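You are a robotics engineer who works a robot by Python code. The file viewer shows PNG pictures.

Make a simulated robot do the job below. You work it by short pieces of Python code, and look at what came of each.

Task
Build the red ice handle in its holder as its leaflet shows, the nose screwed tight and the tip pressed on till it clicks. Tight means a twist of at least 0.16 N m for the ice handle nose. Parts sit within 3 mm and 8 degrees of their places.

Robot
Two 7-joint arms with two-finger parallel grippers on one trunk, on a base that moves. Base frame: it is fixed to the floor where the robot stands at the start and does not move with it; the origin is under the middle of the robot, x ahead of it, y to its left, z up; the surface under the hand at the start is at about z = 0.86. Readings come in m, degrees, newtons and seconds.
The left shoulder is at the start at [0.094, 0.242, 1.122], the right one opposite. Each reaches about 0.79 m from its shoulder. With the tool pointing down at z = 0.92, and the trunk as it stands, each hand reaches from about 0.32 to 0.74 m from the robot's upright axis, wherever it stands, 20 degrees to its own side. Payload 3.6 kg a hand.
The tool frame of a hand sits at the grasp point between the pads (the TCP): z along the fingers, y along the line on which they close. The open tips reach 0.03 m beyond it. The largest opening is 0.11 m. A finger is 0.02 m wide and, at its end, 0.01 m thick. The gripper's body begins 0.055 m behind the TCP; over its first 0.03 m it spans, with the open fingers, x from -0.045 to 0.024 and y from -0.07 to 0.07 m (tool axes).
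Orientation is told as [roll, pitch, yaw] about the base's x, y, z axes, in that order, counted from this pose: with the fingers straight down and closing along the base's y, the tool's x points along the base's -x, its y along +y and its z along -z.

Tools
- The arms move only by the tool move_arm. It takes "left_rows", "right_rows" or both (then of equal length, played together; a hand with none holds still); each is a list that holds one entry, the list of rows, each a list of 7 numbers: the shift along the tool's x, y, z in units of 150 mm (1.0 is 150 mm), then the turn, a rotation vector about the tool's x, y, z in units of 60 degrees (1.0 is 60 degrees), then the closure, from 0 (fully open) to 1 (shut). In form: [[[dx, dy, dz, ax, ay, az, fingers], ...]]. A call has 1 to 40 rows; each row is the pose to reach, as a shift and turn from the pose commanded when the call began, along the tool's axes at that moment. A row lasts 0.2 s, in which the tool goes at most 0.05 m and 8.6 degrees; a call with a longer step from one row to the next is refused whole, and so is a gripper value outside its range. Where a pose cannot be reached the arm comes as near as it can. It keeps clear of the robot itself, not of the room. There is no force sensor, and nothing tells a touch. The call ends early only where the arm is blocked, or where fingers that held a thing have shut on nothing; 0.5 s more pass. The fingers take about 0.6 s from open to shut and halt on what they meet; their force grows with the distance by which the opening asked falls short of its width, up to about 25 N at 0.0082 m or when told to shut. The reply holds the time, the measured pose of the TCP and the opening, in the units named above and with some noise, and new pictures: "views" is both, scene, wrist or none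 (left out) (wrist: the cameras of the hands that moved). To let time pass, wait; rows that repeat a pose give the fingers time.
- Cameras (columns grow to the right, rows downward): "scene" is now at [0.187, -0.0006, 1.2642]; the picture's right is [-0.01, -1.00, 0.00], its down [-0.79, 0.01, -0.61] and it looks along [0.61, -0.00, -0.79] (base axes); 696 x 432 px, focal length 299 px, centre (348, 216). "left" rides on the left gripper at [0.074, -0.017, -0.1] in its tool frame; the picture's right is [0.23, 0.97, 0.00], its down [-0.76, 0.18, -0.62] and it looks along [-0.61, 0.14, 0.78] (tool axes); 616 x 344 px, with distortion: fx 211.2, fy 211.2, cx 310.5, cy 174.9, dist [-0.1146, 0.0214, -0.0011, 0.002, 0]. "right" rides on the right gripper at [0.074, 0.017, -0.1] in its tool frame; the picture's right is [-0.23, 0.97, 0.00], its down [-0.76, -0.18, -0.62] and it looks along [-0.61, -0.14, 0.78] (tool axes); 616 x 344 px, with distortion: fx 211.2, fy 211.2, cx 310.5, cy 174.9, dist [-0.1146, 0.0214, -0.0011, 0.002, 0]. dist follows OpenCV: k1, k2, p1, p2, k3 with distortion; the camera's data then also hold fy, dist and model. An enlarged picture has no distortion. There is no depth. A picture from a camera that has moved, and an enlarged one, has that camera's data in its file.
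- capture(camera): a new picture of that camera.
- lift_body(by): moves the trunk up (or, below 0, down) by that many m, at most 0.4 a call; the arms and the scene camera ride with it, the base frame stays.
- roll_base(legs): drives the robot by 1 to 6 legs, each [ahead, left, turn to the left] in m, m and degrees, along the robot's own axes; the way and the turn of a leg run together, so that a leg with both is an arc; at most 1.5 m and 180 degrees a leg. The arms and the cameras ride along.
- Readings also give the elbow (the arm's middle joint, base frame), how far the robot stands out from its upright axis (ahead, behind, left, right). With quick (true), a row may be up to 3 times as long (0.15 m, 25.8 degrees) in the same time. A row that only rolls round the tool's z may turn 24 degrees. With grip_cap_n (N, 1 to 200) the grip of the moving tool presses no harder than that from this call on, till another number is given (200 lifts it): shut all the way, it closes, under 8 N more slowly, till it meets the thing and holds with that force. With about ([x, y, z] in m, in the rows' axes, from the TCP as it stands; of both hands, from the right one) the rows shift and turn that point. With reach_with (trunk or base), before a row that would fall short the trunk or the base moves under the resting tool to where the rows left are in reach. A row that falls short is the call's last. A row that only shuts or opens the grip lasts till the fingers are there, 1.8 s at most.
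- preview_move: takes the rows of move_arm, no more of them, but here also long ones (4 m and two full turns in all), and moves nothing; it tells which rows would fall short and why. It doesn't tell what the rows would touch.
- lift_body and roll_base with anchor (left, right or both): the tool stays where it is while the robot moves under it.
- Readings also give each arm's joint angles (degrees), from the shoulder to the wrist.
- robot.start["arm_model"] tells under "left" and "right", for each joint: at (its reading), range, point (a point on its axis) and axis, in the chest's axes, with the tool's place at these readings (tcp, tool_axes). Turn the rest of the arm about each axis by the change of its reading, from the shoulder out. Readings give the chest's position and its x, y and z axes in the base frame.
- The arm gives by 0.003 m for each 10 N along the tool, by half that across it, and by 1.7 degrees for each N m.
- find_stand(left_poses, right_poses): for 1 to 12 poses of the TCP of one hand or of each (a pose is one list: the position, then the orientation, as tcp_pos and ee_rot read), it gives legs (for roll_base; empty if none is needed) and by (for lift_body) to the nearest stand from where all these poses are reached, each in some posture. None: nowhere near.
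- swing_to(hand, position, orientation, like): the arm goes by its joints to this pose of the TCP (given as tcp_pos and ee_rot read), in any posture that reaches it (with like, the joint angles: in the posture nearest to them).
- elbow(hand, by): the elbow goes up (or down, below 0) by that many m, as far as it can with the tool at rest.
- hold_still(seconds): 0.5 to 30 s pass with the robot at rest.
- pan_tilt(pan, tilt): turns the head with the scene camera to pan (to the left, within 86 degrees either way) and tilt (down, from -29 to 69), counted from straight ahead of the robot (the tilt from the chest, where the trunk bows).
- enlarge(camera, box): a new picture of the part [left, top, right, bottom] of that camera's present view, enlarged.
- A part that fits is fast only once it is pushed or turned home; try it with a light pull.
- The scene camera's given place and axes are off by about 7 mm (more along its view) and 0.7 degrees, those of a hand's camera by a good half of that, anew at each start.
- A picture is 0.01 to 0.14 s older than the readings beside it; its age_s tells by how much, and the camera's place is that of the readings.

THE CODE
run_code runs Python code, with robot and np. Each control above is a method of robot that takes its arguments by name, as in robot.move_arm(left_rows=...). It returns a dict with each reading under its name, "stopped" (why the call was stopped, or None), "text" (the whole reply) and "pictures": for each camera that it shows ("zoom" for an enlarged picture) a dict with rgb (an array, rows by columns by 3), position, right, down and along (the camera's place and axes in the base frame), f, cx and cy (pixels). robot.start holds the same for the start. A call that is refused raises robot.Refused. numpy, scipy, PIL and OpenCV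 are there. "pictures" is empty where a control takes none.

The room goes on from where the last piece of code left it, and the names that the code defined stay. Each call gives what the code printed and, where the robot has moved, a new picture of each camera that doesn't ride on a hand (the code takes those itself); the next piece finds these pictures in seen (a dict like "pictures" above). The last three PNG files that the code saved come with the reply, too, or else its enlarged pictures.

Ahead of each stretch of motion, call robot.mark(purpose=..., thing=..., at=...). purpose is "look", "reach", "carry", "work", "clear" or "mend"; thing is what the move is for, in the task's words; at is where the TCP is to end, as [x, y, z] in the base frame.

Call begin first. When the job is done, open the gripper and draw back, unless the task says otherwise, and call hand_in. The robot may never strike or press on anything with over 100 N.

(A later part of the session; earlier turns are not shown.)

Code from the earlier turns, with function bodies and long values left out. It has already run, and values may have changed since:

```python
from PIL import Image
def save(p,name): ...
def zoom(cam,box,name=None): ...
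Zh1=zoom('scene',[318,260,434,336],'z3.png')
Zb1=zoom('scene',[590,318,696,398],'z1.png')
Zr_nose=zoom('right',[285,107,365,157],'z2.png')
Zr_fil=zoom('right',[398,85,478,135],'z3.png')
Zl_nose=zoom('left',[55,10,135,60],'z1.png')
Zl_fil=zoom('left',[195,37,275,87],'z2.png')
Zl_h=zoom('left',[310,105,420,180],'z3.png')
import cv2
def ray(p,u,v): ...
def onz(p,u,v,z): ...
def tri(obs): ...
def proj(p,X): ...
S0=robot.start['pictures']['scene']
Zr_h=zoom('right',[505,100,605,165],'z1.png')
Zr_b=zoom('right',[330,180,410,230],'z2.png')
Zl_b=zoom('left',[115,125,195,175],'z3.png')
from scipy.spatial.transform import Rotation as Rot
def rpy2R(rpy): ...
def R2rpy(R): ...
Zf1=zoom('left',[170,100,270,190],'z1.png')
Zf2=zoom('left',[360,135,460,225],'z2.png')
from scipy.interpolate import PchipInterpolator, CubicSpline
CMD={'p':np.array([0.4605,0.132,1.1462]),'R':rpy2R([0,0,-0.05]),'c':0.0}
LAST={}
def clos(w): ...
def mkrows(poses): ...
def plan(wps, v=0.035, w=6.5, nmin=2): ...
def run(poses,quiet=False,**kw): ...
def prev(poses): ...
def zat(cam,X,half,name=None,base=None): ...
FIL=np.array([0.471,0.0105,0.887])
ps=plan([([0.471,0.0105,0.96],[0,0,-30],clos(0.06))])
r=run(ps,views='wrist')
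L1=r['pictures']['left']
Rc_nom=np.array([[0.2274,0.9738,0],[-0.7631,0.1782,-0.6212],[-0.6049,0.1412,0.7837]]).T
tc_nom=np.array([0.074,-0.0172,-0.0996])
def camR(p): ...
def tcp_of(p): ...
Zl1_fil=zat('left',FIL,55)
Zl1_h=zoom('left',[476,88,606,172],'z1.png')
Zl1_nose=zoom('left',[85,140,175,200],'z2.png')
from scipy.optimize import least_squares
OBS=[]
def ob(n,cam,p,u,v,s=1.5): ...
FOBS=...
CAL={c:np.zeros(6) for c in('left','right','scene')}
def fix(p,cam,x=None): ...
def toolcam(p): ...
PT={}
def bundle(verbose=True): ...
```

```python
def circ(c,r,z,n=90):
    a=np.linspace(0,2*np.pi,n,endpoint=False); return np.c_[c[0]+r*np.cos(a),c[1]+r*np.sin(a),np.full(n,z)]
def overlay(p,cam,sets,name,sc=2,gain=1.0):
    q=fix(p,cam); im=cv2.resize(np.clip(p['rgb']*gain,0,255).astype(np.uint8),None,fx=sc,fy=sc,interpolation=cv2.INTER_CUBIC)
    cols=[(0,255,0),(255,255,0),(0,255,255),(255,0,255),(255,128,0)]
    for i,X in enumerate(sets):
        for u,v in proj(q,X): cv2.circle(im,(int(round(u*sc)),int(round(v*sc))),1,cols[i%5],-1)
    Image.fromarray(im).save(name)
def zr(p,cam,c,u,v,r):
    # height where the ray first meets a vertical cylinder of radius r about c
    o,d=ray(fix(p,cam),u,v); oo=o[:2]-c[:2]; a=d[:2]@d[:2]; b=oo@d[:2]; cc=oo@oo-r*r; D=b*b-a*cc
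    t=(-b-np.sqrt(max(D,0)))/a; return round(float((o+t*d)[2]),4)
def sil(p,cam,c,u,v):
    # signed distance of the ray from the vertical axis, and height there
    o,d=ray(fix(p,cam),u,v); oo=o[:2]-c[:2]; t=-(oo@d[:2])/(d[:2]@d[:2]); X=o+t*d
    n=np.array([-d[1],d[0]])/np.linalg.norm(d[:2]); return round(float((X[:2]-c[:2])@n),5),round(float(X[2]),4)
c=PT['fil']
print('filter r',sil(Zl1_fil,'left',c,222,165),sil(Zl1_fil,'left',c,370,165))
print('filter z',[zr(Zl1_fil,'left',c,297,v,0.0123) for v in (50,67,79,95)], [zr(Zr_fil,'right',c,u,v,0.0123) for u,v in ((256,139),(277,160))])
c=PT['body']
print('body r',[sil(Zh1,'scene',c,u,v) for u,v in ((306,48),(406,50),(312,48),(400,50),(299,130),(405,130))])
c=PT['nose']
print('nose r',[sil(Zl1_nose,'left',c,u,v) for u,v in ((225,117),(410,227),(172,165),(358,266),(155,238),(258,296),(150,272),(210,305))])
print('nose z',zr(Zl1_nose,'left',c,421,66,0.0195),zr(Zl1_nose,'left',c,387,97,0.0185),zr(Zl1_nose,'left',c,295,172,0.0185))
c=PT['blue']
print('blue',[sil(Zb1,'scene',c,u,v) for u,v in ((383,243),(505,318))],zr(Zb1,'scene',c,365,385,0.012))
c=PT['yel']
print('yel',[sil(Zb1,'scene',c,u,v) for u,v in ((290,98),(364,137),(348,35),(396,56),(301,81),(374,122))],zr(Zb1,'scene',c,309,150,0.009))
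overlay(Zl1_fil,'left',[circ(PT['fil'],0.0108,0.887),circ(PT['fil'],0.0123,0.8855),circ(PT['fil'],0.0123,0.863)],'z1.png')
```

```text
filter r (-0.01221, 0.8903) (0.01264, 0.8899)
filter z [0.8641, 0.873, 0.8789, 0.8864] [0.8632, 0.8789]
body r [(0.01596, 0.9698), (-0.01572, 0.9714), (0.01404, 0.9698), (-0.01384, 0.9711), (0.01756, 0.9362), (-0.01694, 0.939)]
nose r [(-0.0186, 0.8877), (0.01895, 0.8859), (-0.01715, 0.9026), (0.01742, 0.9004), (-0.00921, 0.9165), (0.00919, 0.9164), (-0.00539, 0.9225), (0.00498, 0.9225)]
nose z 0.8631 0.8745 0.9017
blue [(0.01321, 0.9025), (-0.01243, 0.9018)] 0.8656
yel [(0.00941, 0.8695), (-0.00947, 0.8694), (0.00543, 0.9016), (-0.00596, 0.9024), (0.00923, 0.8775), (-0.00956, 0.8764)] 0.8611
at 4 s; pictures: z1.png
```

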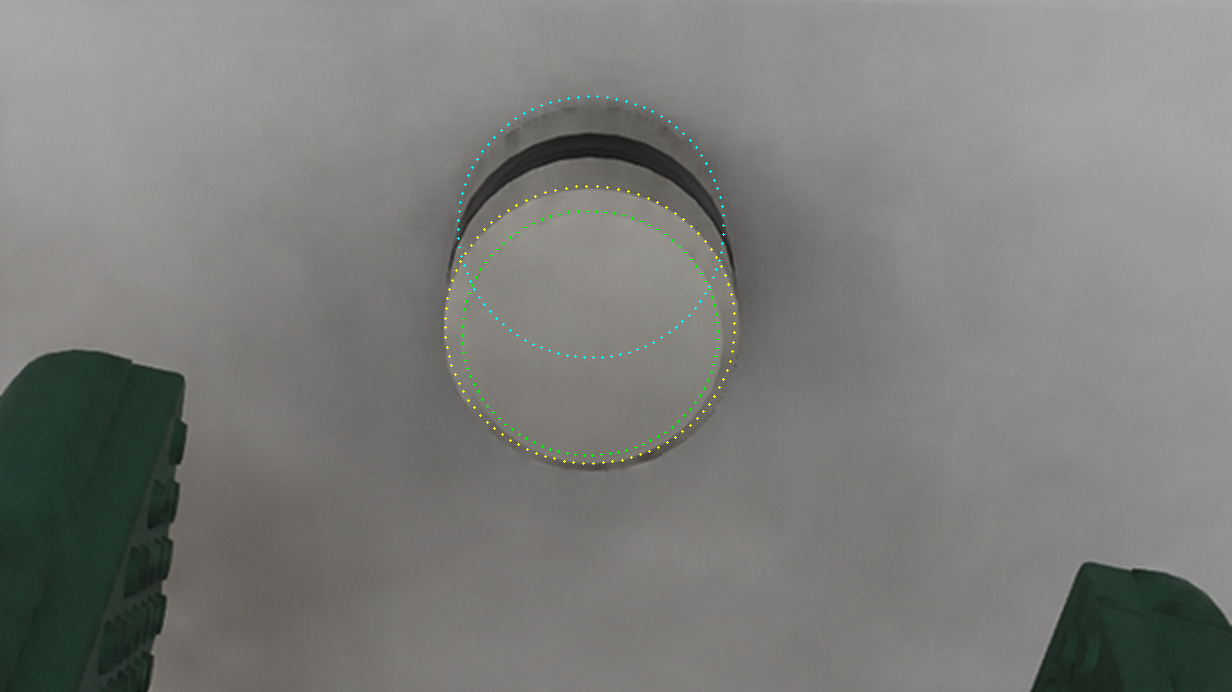

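```python
robot.mark(purpose='reach',thing='filter plug',at=[0.4711,0.0082,0.905])
r=run(plan([([0.4716,0.0084,0.903],None,clos(0.045))],v=0.02),views='wrist'); L2=r['pictures']['left']
t,R=tcp_of(L2); print(t,R2rpy(R))
Zl2_fil=zat('left',PT['fil'],60,'z1.png')
overlay(Zl2_fil,'left',[circ(PT['fil'],0.0108,0.887),circ(PT['fil'],0.0123,0.8855),circ(PT['fil'],0.0123,0.863)],'z1.png')
Zl2_h=zat('left',[0.572,0.26,0.871],60,'z2.png')
Zr2_fil=zat('right',PT['fil'],45,'z3.png')
```

```text
n 5 t 5.7 cmd [0.4716 0.0084 0.903 ] [  0.   0. -30.] | meas [0.4729, 0.0104, 0.9055] [0.1, 0.0, -29.6] w 0.0466 j [103.4, 14.1, -96.5, 96.3, 121.8, -100.9, 83.6] elbow [0.4026, 0.2895, 1.1253] chest [0.075, 0.0001, 1.1268]
[0.4715 0.0103 0.9054] [  0.1055  -0.1934 -29.7466]
at 6 s; pictures: scene, z1.png, z2.png, z3.png
```

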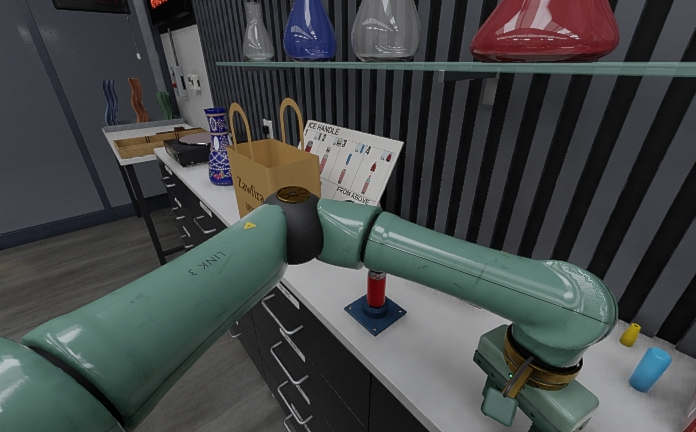

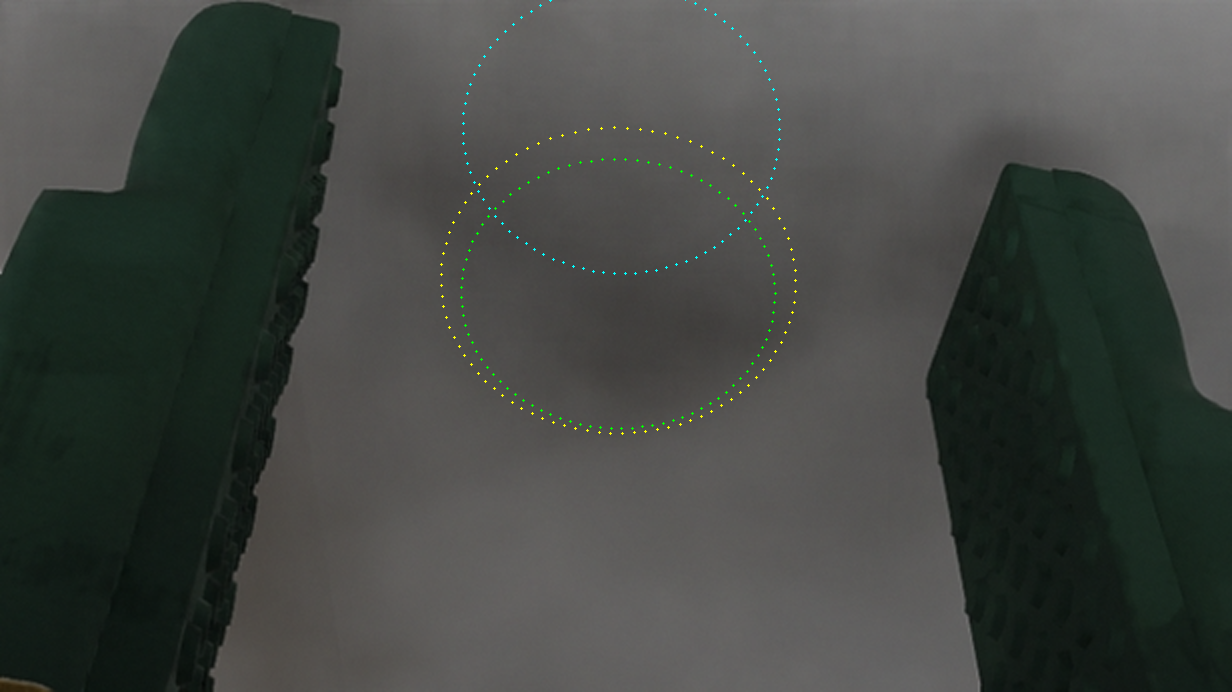

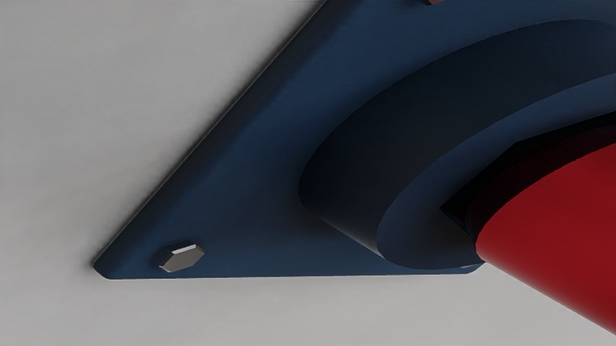

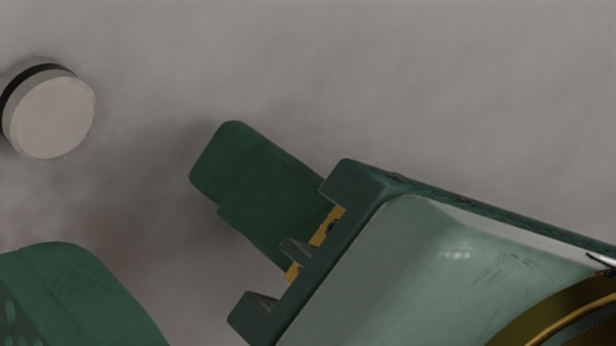

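```python
save(L2,'l.png')
R2=robot.capture(camera='right')['pictures']['right']; save(R2,'r.png')
F2=onz(fix(Zr2_fil,'right'),52,118,0.887); print(F2)
Zl2_fil2=zat('left',F2,50,'z1.png')
```

```text
[ 0.4318 -0.0675  0.887 ]
at 6 s; pictures: l.png, r.png, z1.png
```

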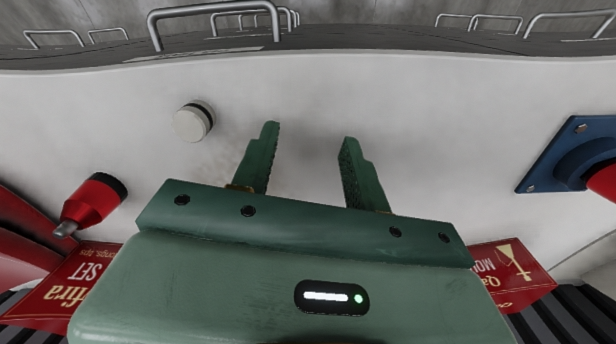

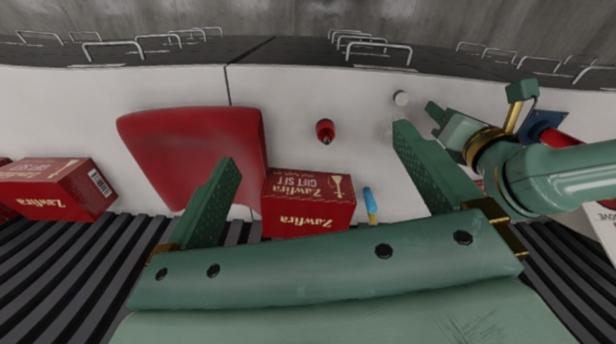

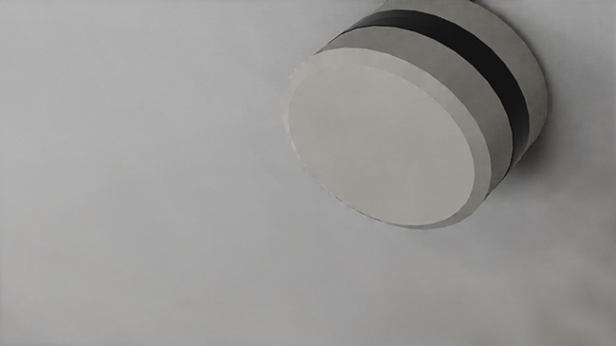

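```python
ob('fil2','left',Zl2_fil2,380,143);ob('fil2','right',Zr2_fil,52,120);ob('b3','left',Zl2_h,183,261)
Z=Zl2_fil
FOBS+= [(Z,0.0466,1,-1,169.5,12),(Z,0.0466,1,1,503,82),(Z,0.0466,-1,1,463,193)]
bundle(False)
F=PT['fil2']
robot.mark(purpose='mend',thing='filter plug',at=[float(F[0]),float(F[1]),0.905])
a=CMD['p'].copy(); b=np.array([F[0],F[1],0.903])
ps=plan([(a+[-0.002,-0.004,0.025],None,clos(0.052)),((a+b)/2+[0,0,0.042],None,None),(b+[0.001,0.002,0.027],None,None),(b,None,None)],v=0.02)
prev(ps)
```

```text
b1 [0.5291 0.2355 0.8708] [0.0012 0.001  0.002 ]
b2 [0.5484 0.303  0.8701] [0.0015 0.0014 0.0021]
b3 [0.5978 0.218  0.8673] [0.0014 0.0012 0.002 ]
blue [ 0.6614 -0.1469  0.9361] [0.0017 0.0014 0.002 ]
body [0.5711 0.2582 0.9683] [0.0015 0.0011 0.002 ]
fil [0.4712 0.0081 0.8864] [0.0008 0.0005 0.002 ]
fil2 [ 0.4313 -0.0666  0.8831] [0.0007 0.0009 0.0018]
nose [ 0.4672 -0.2171  0.9275] [0.0009 0.0014 0.0016]
yel [ 0.7546 -0.1412  0.9006] [0.0033 0.0016 0.0029]
{'left': array([ 0.0003,  0.0041, -0.0066,  0.001 , -0.0013,  0.0033]), 'right': array([ 0.0014, -0.002 ,  0.0015,  0.0042, -0.0076,  0.0037]), 'scene': array([ 0.0013, -0.0027, -0.007 ,  0.0014,  0.0034,  0.0155])} [0.0097 0.0301 0.0007] [0.0004 0.0007 0.0013 0.0018 0.0026 0.0018] 23.169844392956367
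every row is in reach
at 6 s; pictures: scene
```

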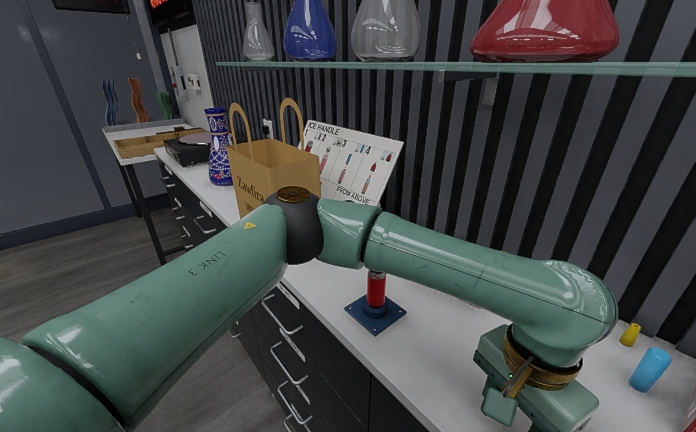

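```python
r=run(ps,views='wrist'); L3=r['pictures']['left']; save(L3,'l.png')
t,R=tcp_of(L3); print(t,R2rpy(R))
Zl3_fil=zoom('left',[250,100,375,180])
overlay(Zl3_fil,'left',[circ(F,0.0108,0.886),circ(F,0.0123,0.8845),circ(F,0.0123,0.862)],'z1.png',gain=1.3)
Zr3_fil=zat('right',F,45,'z3.png')
```

```text
n 10 t 8.2 cmd [ 0.4313 -0.0666  0.903 ] [  0.   0. -30.] | meas [0.4303, -0.0656, 0.9048] [0.1, -0.1, -29.6] w 0.052 j [104.2, 1.4, -97.3, 92.8, 122.3, -99.4, 92.0] elbow [0.4083, 0.2212, 1.1315] chest [0.0749, 0.0001, 1.1269]
[ 0.4303 -0.0652  0.9053] [  0.1819  -0.1775 -29.7272]
at 8 s; pictures: scene, l.png, z1.png, z3.png
```

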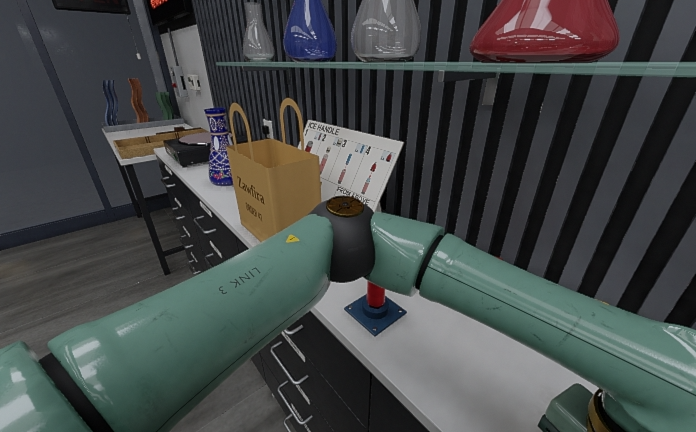

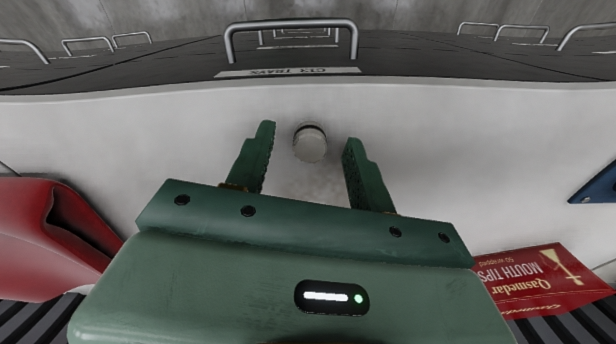

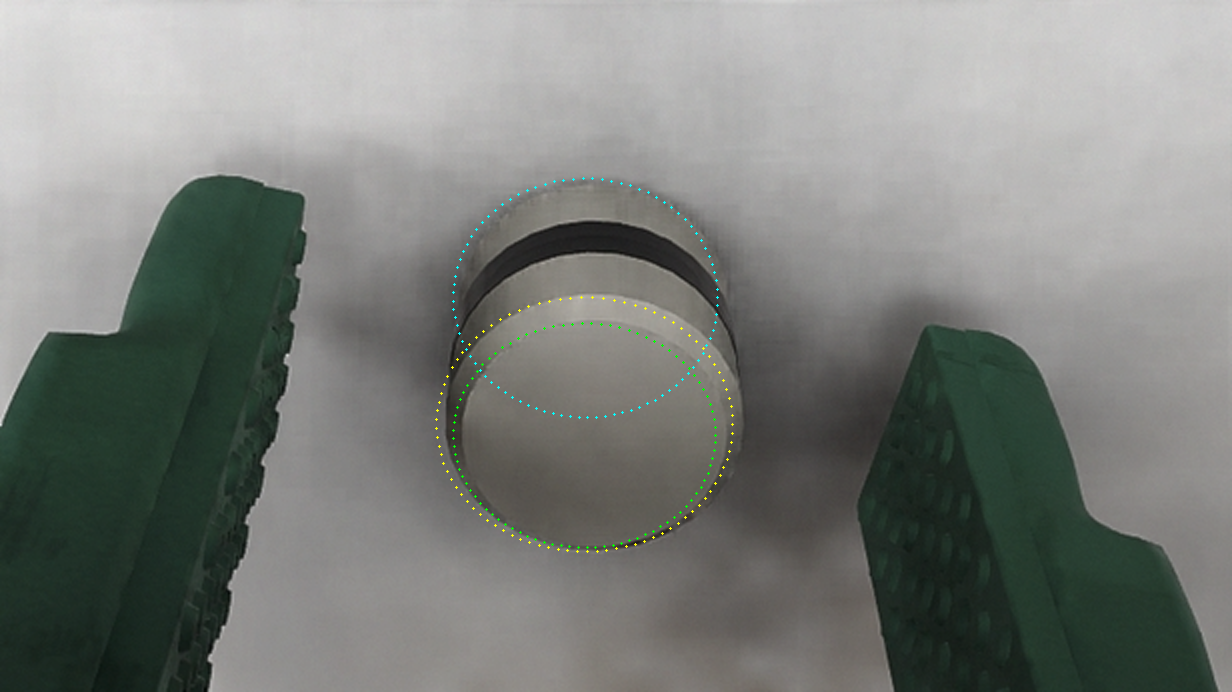

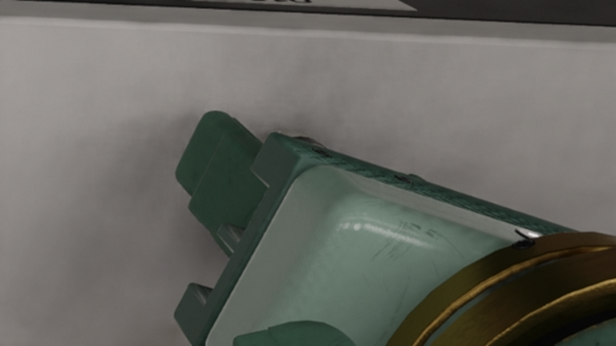

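```python
ob('fil2','left',Zl3_fil,297,216.5)
def grip(c,**kw): return run([(CMD['p'],CMD['R'],c)],**kw)
robot.mark(purpose='reach',thing='filter plug',at=[float(F[0]),float(F[1]),0.905])
r=grip(1.0,grip_cap_n=15)
Zl4_fil=zoom('left',[250,100,375,180],'z1.png')
if 0.02<r['left_gripper_width']<0.028:
    B=PT['body']; a=CMD['p'].copy(); b=np.array([B[0],B[1],1.021])
    robot.mark(purpose='carry',thing='filter plug',at=[float(B[0]),float(B[1]),1.001])
    ps=plan([(a+[0.004,0.01,0.04],None,None),(a*0.35+b*0.65+[0,0,0.05],[0,0,-10],None),(b+[-0.008,-0.02,0.012],[0,0,-1],None),(b,[0,0,0],None)],v=0.036)
    r=run(ps,views='wrist'); L5=r['pictures']['left']; save(L5,'l.png')
    t,R=tcp_of(L5); print(t,R2rpy(R))
    Zl5=zoom('left',[265,100,355,170],'z2.png')
    Zs5=zat('scene',B+[0,0,0.01],58,'z3.png')
    Zr5=zat('right',B+[0,0,0.01],40)
```

```text
n 1 t 9.9 cmd [ 0.4313 -0.0666  0.903 ] [  0.   0. -30.] | meas [0.4305, -0.066, 0.905] [0.1, 0.1, -29.6] w 0.0242 j [104.2, 1.3, -97.3, 92.6, 122.5, -99.5, 91.8] elbow [0.4083, 0.2212, 1.1315] chest [0.0749, -0.0, 1.1269]
n 16 t 13.6 cmd [0.5711 0.2582 1.021 ] [ 0.  0. -0.] | meas [0.5716, 0.2581, 1.0213] [0.2, 0.2, 0.0] w 0.0242 j [117.2, 41.6, -97.3, 83.6, 139.5, -115.8, 80.2] elbow [0.3406, 0.4279, 1.1868] chest [0.0749, 0.0002, 1.127]
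[0.5717 0.2591 1.0221] [ 0.1376  0.0772 -0.0222]
at 14 s; pictures: scene, l.png, z2.png, z3.png
```

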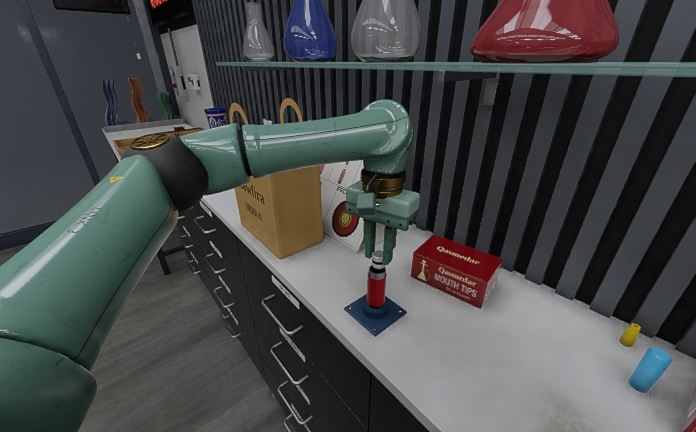

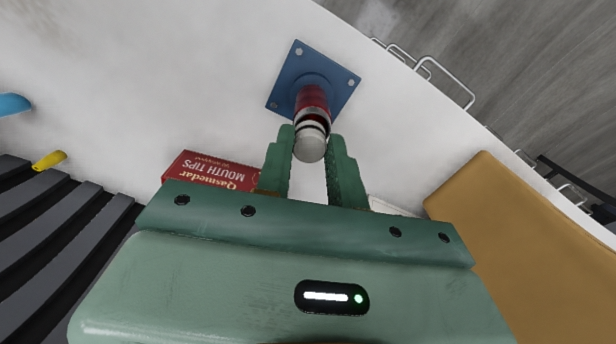

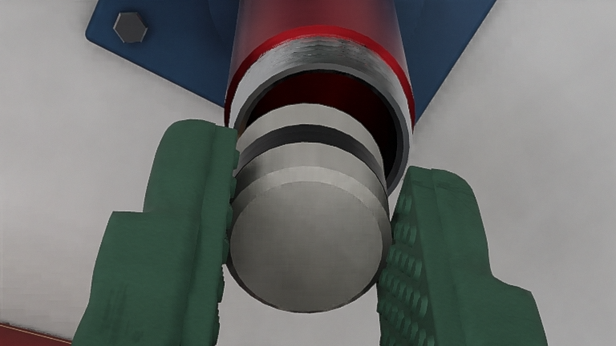

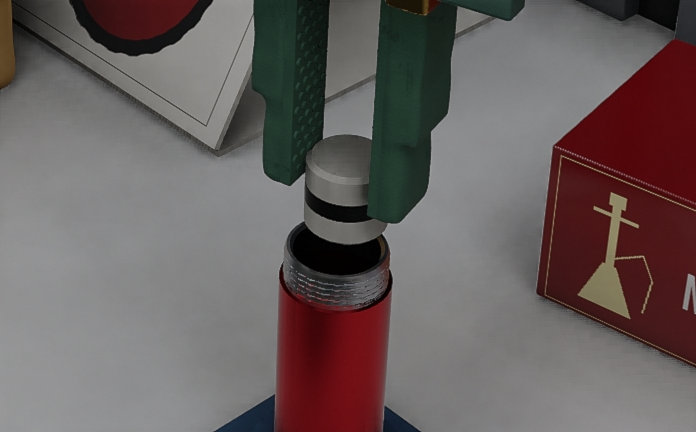

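```python
Zr5=zoom('right',[545,125,605,165])
def up(p,name,sc=2,gain=1.0,crop=None):
    im=np.clip(p['rgb']*gain,0,255).astype(np.uint8)
    if crop: im=im[crop[1]:crop[3],crop[0]:crop[2]]
    Image.fromarray(cv2.resize(im,None,fx=sc,fy=sc,interpolation=cv2.INTER_CUBIC)).save(name)
ft,e=tri([(fix(Zl5,'left'),306.5,247),(fix(Zs5,'scene'),347,156)]); print(ft,e)
B=PT['body']
sets=[circ(B,0.0158,B[2]),circ(B,0.0137,B[2]),circ(ft,0.0108,ft[2]),circ(ft,0.0123,ft[2]-0.0235)]
overlay(Zl5,'left',sets,'z1.png',gain=1.2); overlay(Zs5,'scene',sets,'z2.png',gain=1.4); overlay(Zr5,'right',sets,'z3.png',gain=1.3)
```

```text
[0.5749 0.2591 0.9992] [0.0004, 0.0004]
at 14 s; pictures: z1.png, z2.png, z3.png
```

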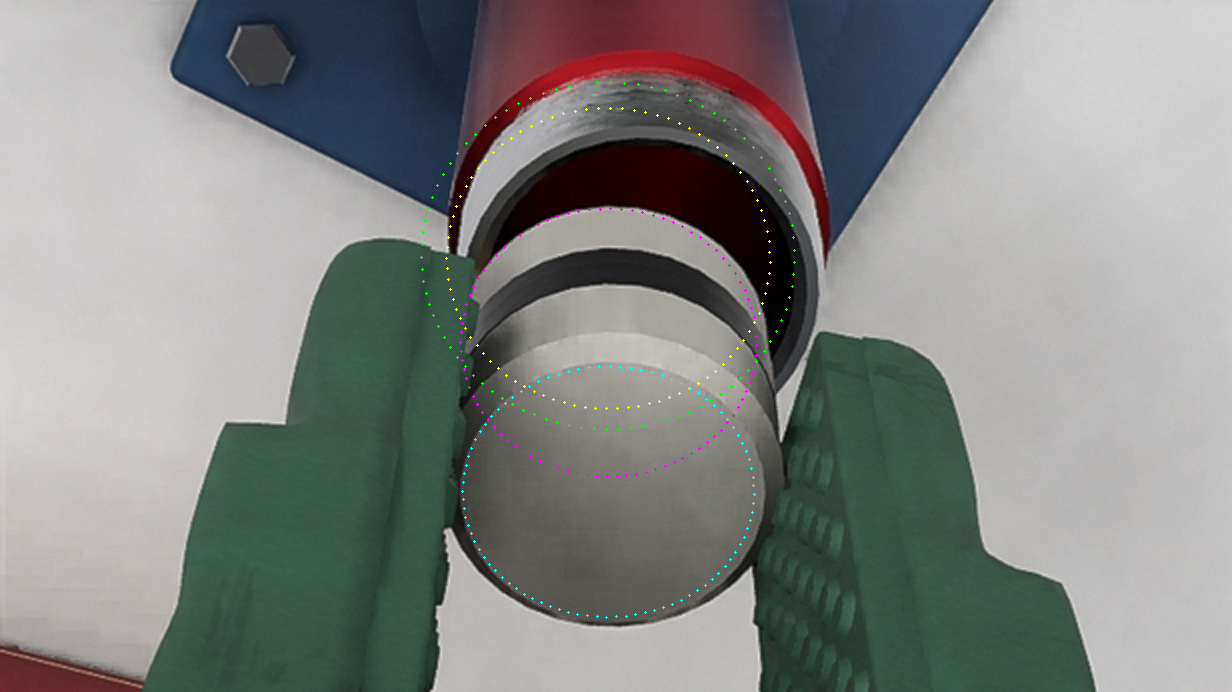

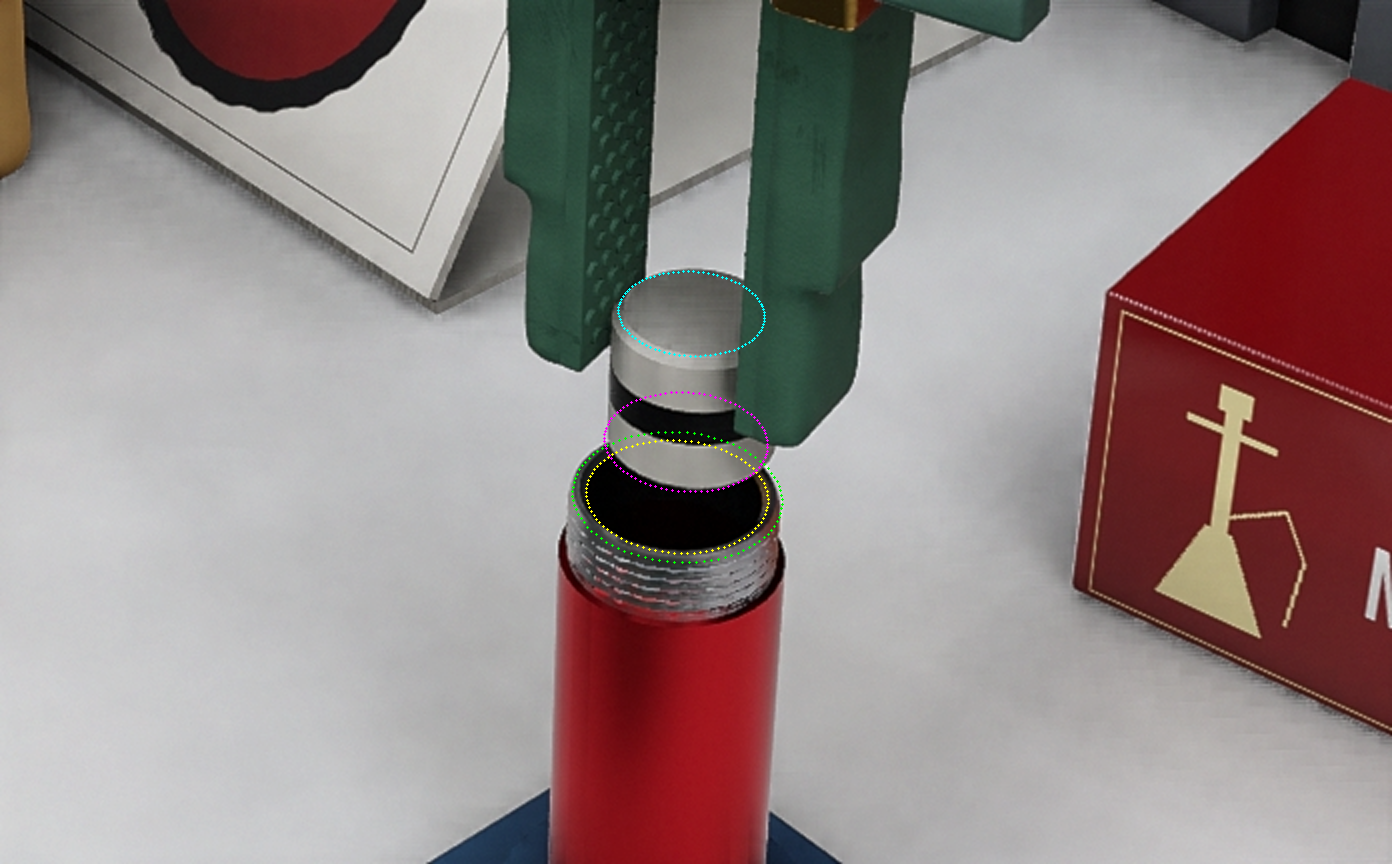

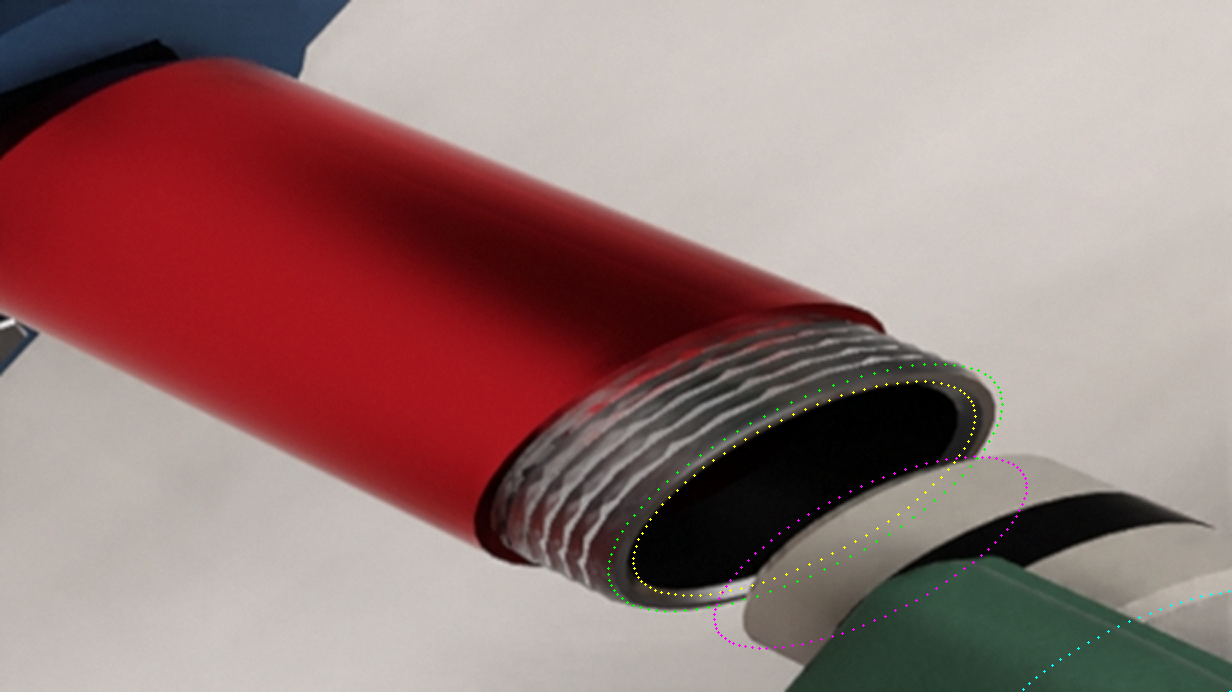

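```python
from scipy.ndimage import map_coordinates, gaussian_filter
def cfit(q,pts,z,r=None,sc=2):
    X=np.array([onz(q,u/sc,v/sc,z)[:2] for u,v in pts])
    A=np.c_[2*X,np.ones(len(X))]; s=np.linalg.lstsq(A,(X**2).sum(1),rcond=None)[0]; c=s[:2]; rr=np.sqrt(s[2]+c@c)
    if r: c=least_squares(lambda c:np.linalg.norm(X-c,axis=1)-r,c,x_scale=1e-3,gtol=1e-14).x; rr=r
    return np.r_[c,z],rr
def efit(q,c,r,arcs=((0,360),),band=0.0006,sign=0,fixr=False,it=3):
    # refine a horizontal circle on image edges; arc angles count from the side facing the camera
    g=gaussian_filter(np.sqrt(q['rgb'].astype(float)+4),(0.7,0.7,0)); c=np.array(c,float)
    a0=np.arctan2(*(q['position']-c)[1::-1]); a=a0+np.radians(np.concatenate([np.arange(s,e,3.) for s,e in arcs])); n=np.c_[np.cos(a),np.sin(a),0*a]
    for k in range(it):
        t=np.linspace(-band,band,31); X=c+(r+t)[None,:,None]*n[:,None,:]
        uv=proj(q,X.reshape(-1,3))-0.5
        I=np.stack([map_coordinates(g[...,ch],[uv[:,1],uv[:,0]],order=3,mode='nearest') for ch in range(3)],-1).reshape(len(a),31,3)
        d=np.gradient(I,axis=1); s=np.linalg.norm(d,axis=2) if sign==0 else sign*d.sum(2)
        E=X[np.arange(len(a)),s.argmax(1)][:,:2]
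        f=(lambda x:(np.linalg.norm(E-x[:2],axis=1)-(r if fixr else x[2]))*1e4)
        o=least_squares(f,np.r_[c[:2],r],x_scale=1e-4,loss='cauchy'); c[:2]=o.x[:2]; r=r if fixr else o.x[2]
    return c,round(float(r),5),round(float(np.median(abs(o.fun)))/10,3)
ql,qs,qr=fix(Zl5,'left'),fix(Zs5,'scene'),fix(Zr5,'right')
c,rr=cfit(ql,[(640,125),(818,290),(470,255),(800,365),(520,170),(760,170)],B[2]); ml=efit(ql,c,rr,((-70,70),),sign=1); print('mouth L',c,rr,ml)
print('mouth L inner',efit(ql,ml[0],0.0139,((-70,70),),sign=1))
ms=efit(qs,B,0.0132,((-110,110),),sign=1,band=0.001); print('mouth S',ms)
mr=efit(qr,B,0.0132,((-110,110),),sign=1,band=0.001); print('mouth R',mr)
fb=ft-[0,0,0.0235]
fl=efit(ql,fb,0.0125,((-65,65),),sign=-1,band=0.001);fs=efit(qs,fb,0.0125,((-65,65),),sign=-1,band=0.0015,fixr=True);fr=efit(qr,fb+[0,0.003,0],0.0125,((-65,65),),sign=-1,band=0.002,fixr=True)
print(fl,fs,fr)
print('top',efit(ql,ft,0.011,((-60,60),),sign=1))
Zl5b=zoom('left',[255,30,375,120],'z1.png')
print(proj(fix(Zl5b,'left'),np.array([PT['b1'],PT['b2'],PT['b3']])))
```

```text
mouth L [0.5735 0.2617 0.9683] 0.015205706421685597 (array([0.5734, 0.2616, 0.9683]), 0.0152, 0.039)
mouth L inner (array([0.5736, 0.2616, 0.9683]), 0.01429, 0.006)
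mouth S (array([0.5721, 0.2591, 0.9683]), 0.0144, 0.052)
mouth R (array([0.5713, 0.2578, 0.9683]), 0.01318, 0.168)
(array([0.5753, 0.2596, 0.9757]), 0.01292, 0.005) (array([0.5761, 0.2587, 0.9757]), 0.0125, 0.091) (array([0.5752, 0.2614, 0.9757]), 0.0125, 0.163)
top (array([0.5747, 0.2595, 0.9992]), 0.01099, 0.042)
[[244.5425  83.7365]
 [435.6105 203.6201]
 [160.97   289.0455]]
at 14 s; pictures: z1.png
```

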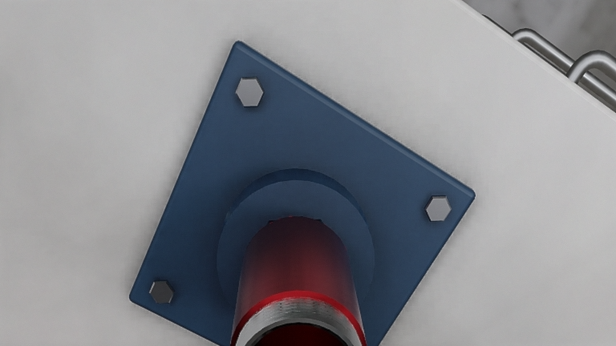

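```python
ob('b1','left',Zl5b,249.5,92.7);ob('b2','left',Zl5b,438.3,209.3);ob('b3','left',Zl5b,161,293)
ob('body','left',Zl5,*proj(ql,np.array([0.5735,0.2616,0.9683]))[0],0.7)
ms=efit(qs,ms[0],0.0143,((-110,110),),sign=1,band=0.0007,fixr=True); print(ms)
ob('body','scene',Zs5,*proj(qs,ms[0])[0],0.7); ob('body','right',Zr5,*proj(qr,mr[0])[0],1)
fs=efit(qs,fs[0],0.0127,((-65,65),),sign=-1,fixr=True);fr=efit(qr,fr[0],0.0127,((-65,65),),sign=-1,band=0.001,fixr=True)
ob('h_fil','left',Zl5,*proj(ql,fl[0])[0],0.7);ob('h_fil','scene',Zs5,*proj(qs,fs[0])[0],0.7);ob('h_fil','right',Zr5,*proj(qr,fr[0])[0],1)
SHOT={}
def key(cam,p): return (cam,)+tuple(np.round(p['position'],5))
def fix2(p,cam,x=None,d=None):
    q=fix(p,cam,x); d=SHOT.get(key(cam,p),np.zeros(6)) if d is None else d
    q['position']=q['position']+d[:3]; Rd=Rot.from_rotvec(d[3:]).as_matrix()
    for k in('right','down','along'): q[k]=Rd@q[k]
    return q
def bundle(verbose=True,sp=0.0008,sr=0.0015):
    names=sorted({o[0] for o in OBS}); keys=list(dict.fromkeys(key(o[1],o[2]) for o in OBS)); N=len(names)
    x0=np.r_[CAL['left'],CAL['right'],CAL['scene'],0.01,0.03,0,np.concatenate([PT[n] if n in PT else tri([(o[2],o[3],o[4]) for o in OBS if o[0]==n])[0] for n in names]),np.concatenate([SHOT.get(k,np.zeros(6)) for k in keys])]
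    def res(x,raw=False):
        c={'left':x[:6],'right':x[6:12],'scene':x[12:18]}; xh,zt,dy=x[18:21]; P=dict(zip(names,x[21:21+3*N].reshape(-1,3))); D=dict(zip(keys,x[21+3*N:].reshape(-1,6))); out=[];rr=[]
        for n,cam,p,u,v,s in OBS:
            e=proj(fix2(p,cam,c[cam],D[key(cam,p)]),P[n])[0]-[u,v]; rr.append((n,cam,e.round(1))); out+=list(e/s)
        for p,w,sx,sy,u,v in FOBS:
            e=proj(fix(toolcam(p),'left',c['left']),np.array([sx*xh,sy*(w/2+dy),zt]))[0]-[u,v]; out+=list(e/2); rr.append(('f','',e.round(1)))
        if raw: return rr
        for k,(a,b) in dict(left=(.003,.005),right=(.003,.005),scene=(.006,.009)).items(): out+=list(c[k][:3]/a/[1,1,1.6])+list(c[k][3:]/b)
        for k,d in D.items():
            m=1 if k[0]=='left' else 0.3
            out+=list(d[:3]/sp/m)+list(d[3:]/sr/m)
        out+=[(xh-0.01)/0.001,(zt-0.03)/0.001,dy/0.001]
        out+=[(P['b1'][2]-P['b2'][2])/1e-4,(P['b1'][2]-P['b3'][2])/1e-4,(P['fil'][2]-P['fil2'][2])/1e-4]
        return np.array(out)
    s=least_squares(res,x0,x_scale=0.001,max_nfev=8); x=s.x; sd=np.sqrt(np.diag(np.linalg.inv(s.jac.T@s.jac)))
    CAL['left'],CAL['right'],CAL['scene']=x[:6],x[6:12],x[12:18]
    for i,n in enumerate(names): PT[n]=x[21+3*i:24+3*i]; print(n,PT[n],sd[21+3*i:24+3*i])
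    for k,d in zip(keys,x[21+3*N:].reshape(-1,6)):
        SHOT[k]=d
        if verbose: print(k[0],np.array(k[1:]),(d*1000).round(1))
    print(CAL,x[18:21],sd[:6],s.cost, 'plate centre',(PT['b2']+PT['b3'])/2)
    if verbose: print([(a,b,tuple(map(float,e))) for a,b,e in res(x,True) if abs(e).max()>1.2])
import time; t0=time.time(); bundle(); print(time.time()-t0, PT['h_fil']-PT['body'])
```

```text
(array([0.572 , 0.259 , 0.9683]), 0.0143, 0.047)
b1 [0.5308 0.2378 0.8677] [0.001  0.0007 0.0017]
b2 [0.5498 0.3054 0.8677] [0.0011 0.0009 0.0017]
b3 [0.598  0.2185 0.8677] [0.0011 0.0007 0.0017]
blue [ 0.6622 -0.1467  0.9344] [0.0016 0.001  0.0018]
body [0.5742 0.2617 0.9652] [0.0011 0.0007 0.0016]
fil [0.4719 0.0085 0.8837] [0.0008 0.0006 0.0017]
fil2 [ 0.4324 -0.0667  0.8837] [0.0008 0.0007 0.0017]
h_fil [0.574  0.2592 0.9765] [0.0011 0.0007 0.0016]
nose [ 0.4675 -0.217   0.9255] [0.001  0.0012 0.0018]
yel [ 0.755  -0.1409  0.8996] [0.0026 0.0011 0.0023]
right [ 0.2742 -0.2018  1.2664] [ 0.1 -0.1 -0.  -0.1 -0.1 -0.1]
left [0.387  0.1147 1.2458] [-0.1  0.5  0.6  0.3 -0.2 -0.2]
scene [ 0.187  -0.0006  1.2642] [ 0.  -0.   0.  -0.   0.  -0.1]
left [0.3967 0.0317 1.0636] [ 0.1  0.2 -1.3 -0.5  0.7  0.6]
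scene [0.1876 0.0565 1.3024] [ 0.  -0.   0.   0.  -0.1 -0.1]
left [0.3983 0.0321 1.0047] [ 0.9 -0.   1.1  0.1 -0.8  0.7]
right [ 0.2748 -0.2019  1.267 ] [-0.1  0.1 -0.   0.1  0.1  0.1]
left [ 0.3571 -0.0436  1.0046] [ 0.1 -0.5  0.1 -0.2 -0.1 -0.1]
left [0.4978 0.2417 1.1218] [-0.6 -0.3 -0.3  0.4  0.6 -0.3]
scene [0.1874 0.0564 1.303 ] [-0.1  0.  -0.   0.   0.1  0.1]
right [ 0.2748 -0.2018  1.267 ] [ 0.  -0.   0.   0.  -0.  -0.1]
{'left': array([-0.0001,  0.0039, -0.0063, -0.0001,  0.0007,  0.0052]), 'right': array([ 0.0006, -0.0035,  0.0038,  0.003 , -0.0046,  0.0052]), 'scene': array([-0.0014, -0.0007, -0.0067,  0.0045,  0.006 ,  0.015 ])} [0.0096 0.0302 0.0007] [0.0004 0.0007 0.0012 0.0028 0.0025 0.0016] 22.196262147189657 plate centre [0.5739 0.2619 0.8677]
[('fil', 'right', (-0.7, 1.3)), ('body', 'left', (1.0, 1.3)), ('b2', 'scene', (1.4, -0.6)), ('b3', 'scene', (0.2, -1.4)), ('f', '', (-0.8, -1.8)), ('f', '', (-1.1, 3.5)), ('f', '', (-0.5, -1.5))]
2.6450517177581787 [-0.0002 -0.0025  0.0114]
at 14 s; pictures: none, as the robot has not moved
```

```python
B=PT['body'].copy()
robot.mark(purpose='carry',thing='filter plug',at=[0.5713,0.2607,0.998])
r=run(plan([(CMD['p']+[0.0002,0.0027,-0.008],None,None)],v=0.01),views='none')
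Zl6=zoom('left',[265,100,355,170],'z1.png'); Zs6=zat('scene',B+[0,0,0.01],58,'z2.png'); Zr6=zoom('right',[545,125,605,165],'z3.png')
print(tcp_of(Zl6)[0])
def rel(pics,guess,rp,sign=-1,arcs=((-65,65),),band=0.0012):
    # lower edge of the held part against the mouth, from several cameras
    om=[];op=[]
    for cam,p in pics:
        q=fix(p,cam)
        rm={'left':0.0145,'scene':0.0145,'right':0.0133}[cam]
        m=efit(q,B,rm,((-75,75),),sign=1,band=0.0012,fixr=True); m=efit(q,m[0],rm,((-75,75),),sign=1,band=0.0004,fixr=True)
        f=efit(q,guess+m[0]-B,rp,arcs,sign=sign,band=band,fixr=True)
        print(cam,m,f)
        op.append((q,*proj(q,f[0]-(m[0]-B))[0]))
    x,e=tri(op); return (x-B)*1000,e
print(rel([('left',Zl5),('scene',Zs5),('right',Zr5)],B+[0,-0.0025,0.0114],0.0128))
print(rel([('left',Zl6),('scene',Zs6),('right',Zr6)],B+[0,0,0.004],0.0128))
```

```text
n 3 t 14.4 cmd [0.5713 0.2609 1.013 ] [ 0.  0. -0.] | meas [0.5717, 0.2619, 1.0124] [0.2, 0.2, -0.1] w 0.0242 j [116.1, 42.2, -97.2, 84.0, 138.2, -114.9, 79.4] elbow [0.3383, 0.4304, 1.1818] chest [0.0749, 0.0003, 1.127]
[0.5718 0.2614 1.0125]
left (array([0.5746, 0.2611, 0.9652]), 0.0145, 0.147) (array([0.5748, 0.2595, 0.9766]), 0.0128, 0.002)
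scene (array([0.5746, 0.2618, 0.9652]), 0.0145, 0.05) (array([0.5743, 0.2591, 0.9766]), 0.0128, 0.081)
right (array([0.5743, 0.2615, 0.9652]), 0.0133, 0.123) (array([0.5739, 0.2593, 0.9766]), 0.0128, 0.205)
(array([ 0.2643, -1.8762, 11.0193]), [0.0003, 0.0005, 0.0004])
left (array([0.5749, 0.2617, 0.9652]), 0.0145, 0.028) (array([0.5741, 0.2617, 0.9692]), 0.0128, 0.005)
scene (array([0.5746, 0.2618, 0.9652]), 0.0145, 0.053) (array([0.5734, 0.2616, 0.9692]), 0.0128, 0.005)
right (array([0.5742, 0.2615, 0.9652]), 0.0133, 0.16) (array([0.5735, 0.2621, 0.9692]), 0.0128, 0.078)
(array([-1.0009, -0.047 ,  4.1386]), [0.0001, 0.0003, 0.0002])
at 14 s; pictures: scene, z1.png, z2.png, z3.png
```

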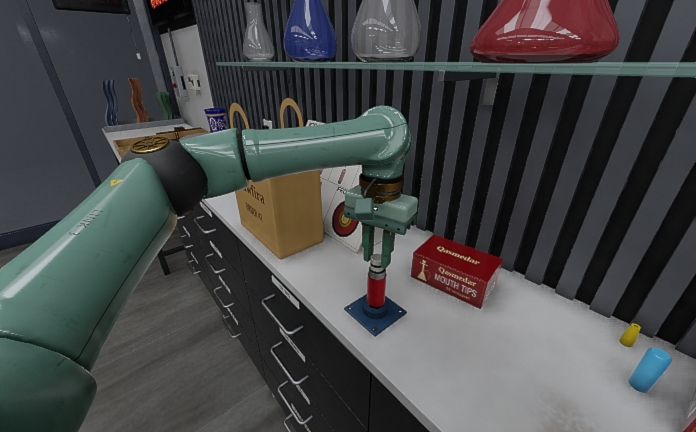

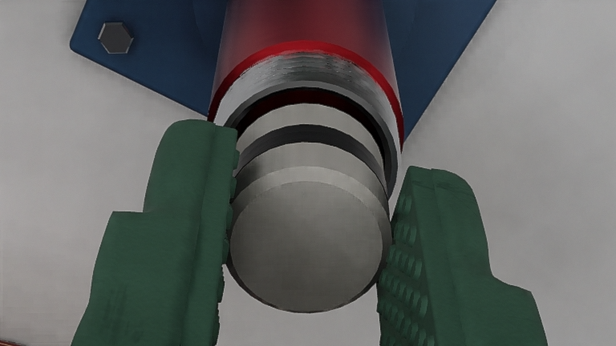

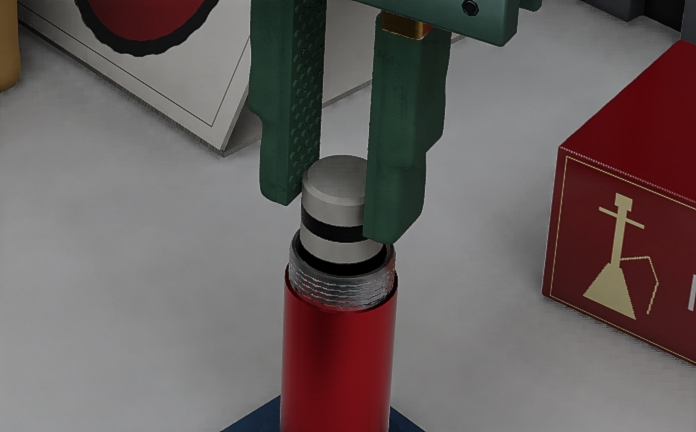

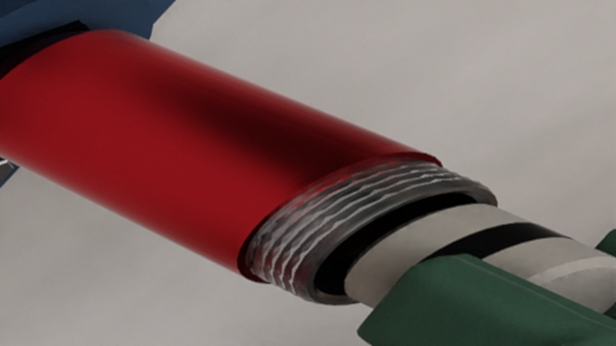

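```python
a=CMD['p'].copy()
r=run(plan([(a+[0.0005,0,-0.003],None,None),(a+[0.0005,0,-0.014],None,None)],v=0.006),views='none')
Zl7=zoom('left',[265,100,355,170],'z1.png'); Zs7=zat('scene',B+[0,0,0.01],58,'z2.png'); Zr7=zoom('right',[545,125,605,165],'z3.png')
print(tcp_of(Zl7)[0])
```

```text
n 4 t 15.6 cmd [0.5718 0.2609 0.999 ] [ 0.  0. -0.] | meas [0.5717, 0.262, 0.9981] [0.2, 0.2, 0.0] w 0.0242 j [114.5, 42.6, -97.0, 84.7, 136.2, -113.2, 78.9] elbow [0.3372, 0.4322, 1.1742] chest [0.0749, 0.0003, 1.127]
[0.5712 0.2617 1.0004]
at 16 s; pictures: scene, z1.png, z2.png, z3.png
```

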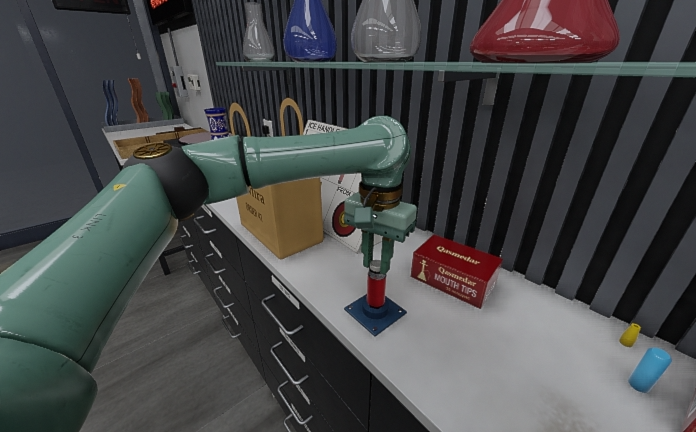

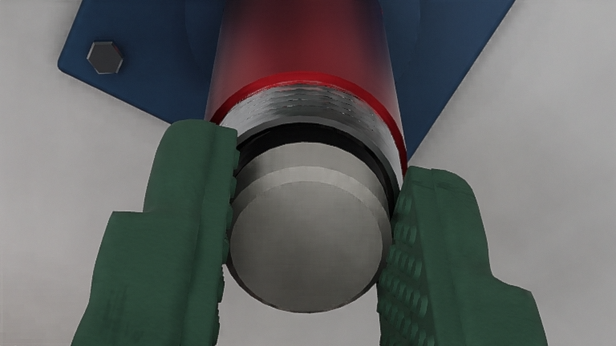

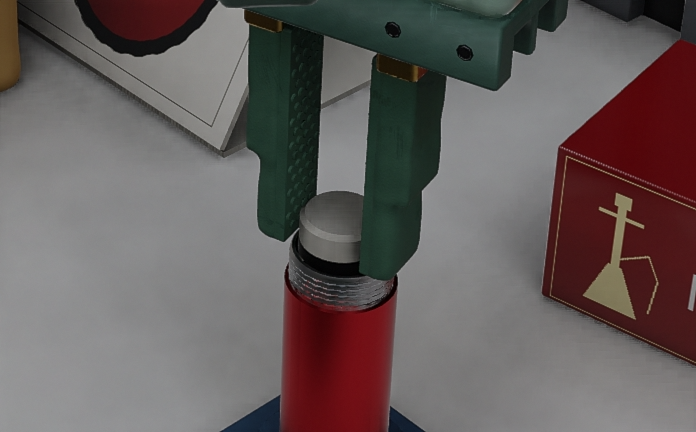

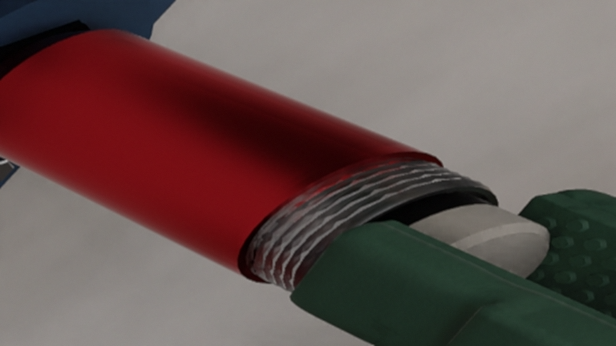

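```python
a=CMD['p'].copy()
robot.mark(purpose='clear',thing='filter plug',at=[0.5718,0.2609,1.01])
c=clos(0.05)
ps=[(a,CMD['R'],clos(0.034)),(a,CMD['R'],c),(a+[0,0,0.003],CMD['R'],c),(a+[0,0,0.011],CMD['R'],c)]
r=run(ps[1:],views='none')
Zl8=zoom('left',[265,100,355,170]); up(Zl8,'z1.png',gain=1.8); Zs8=zat('scene',B+[0,0,0.01],58,'z2.png')
```

```text
n 3 t 16.9 cmd [0.5718 0.2609 1.01  ] [ 0.  0. -0.] | meas [0.5719, 0.2614, 1.0118] [-0.3, 0.0, 0.0] w 0.0499 j [115.8, 42.6, -96.9, 84.4, 137.7, -114.2, 79.2] elbow [0.3342, 0.4309, 1.1797] chest [0.0749, 0.0003, 1.127]
at 17 s; pictures: scene, z1.png, z2.png
```

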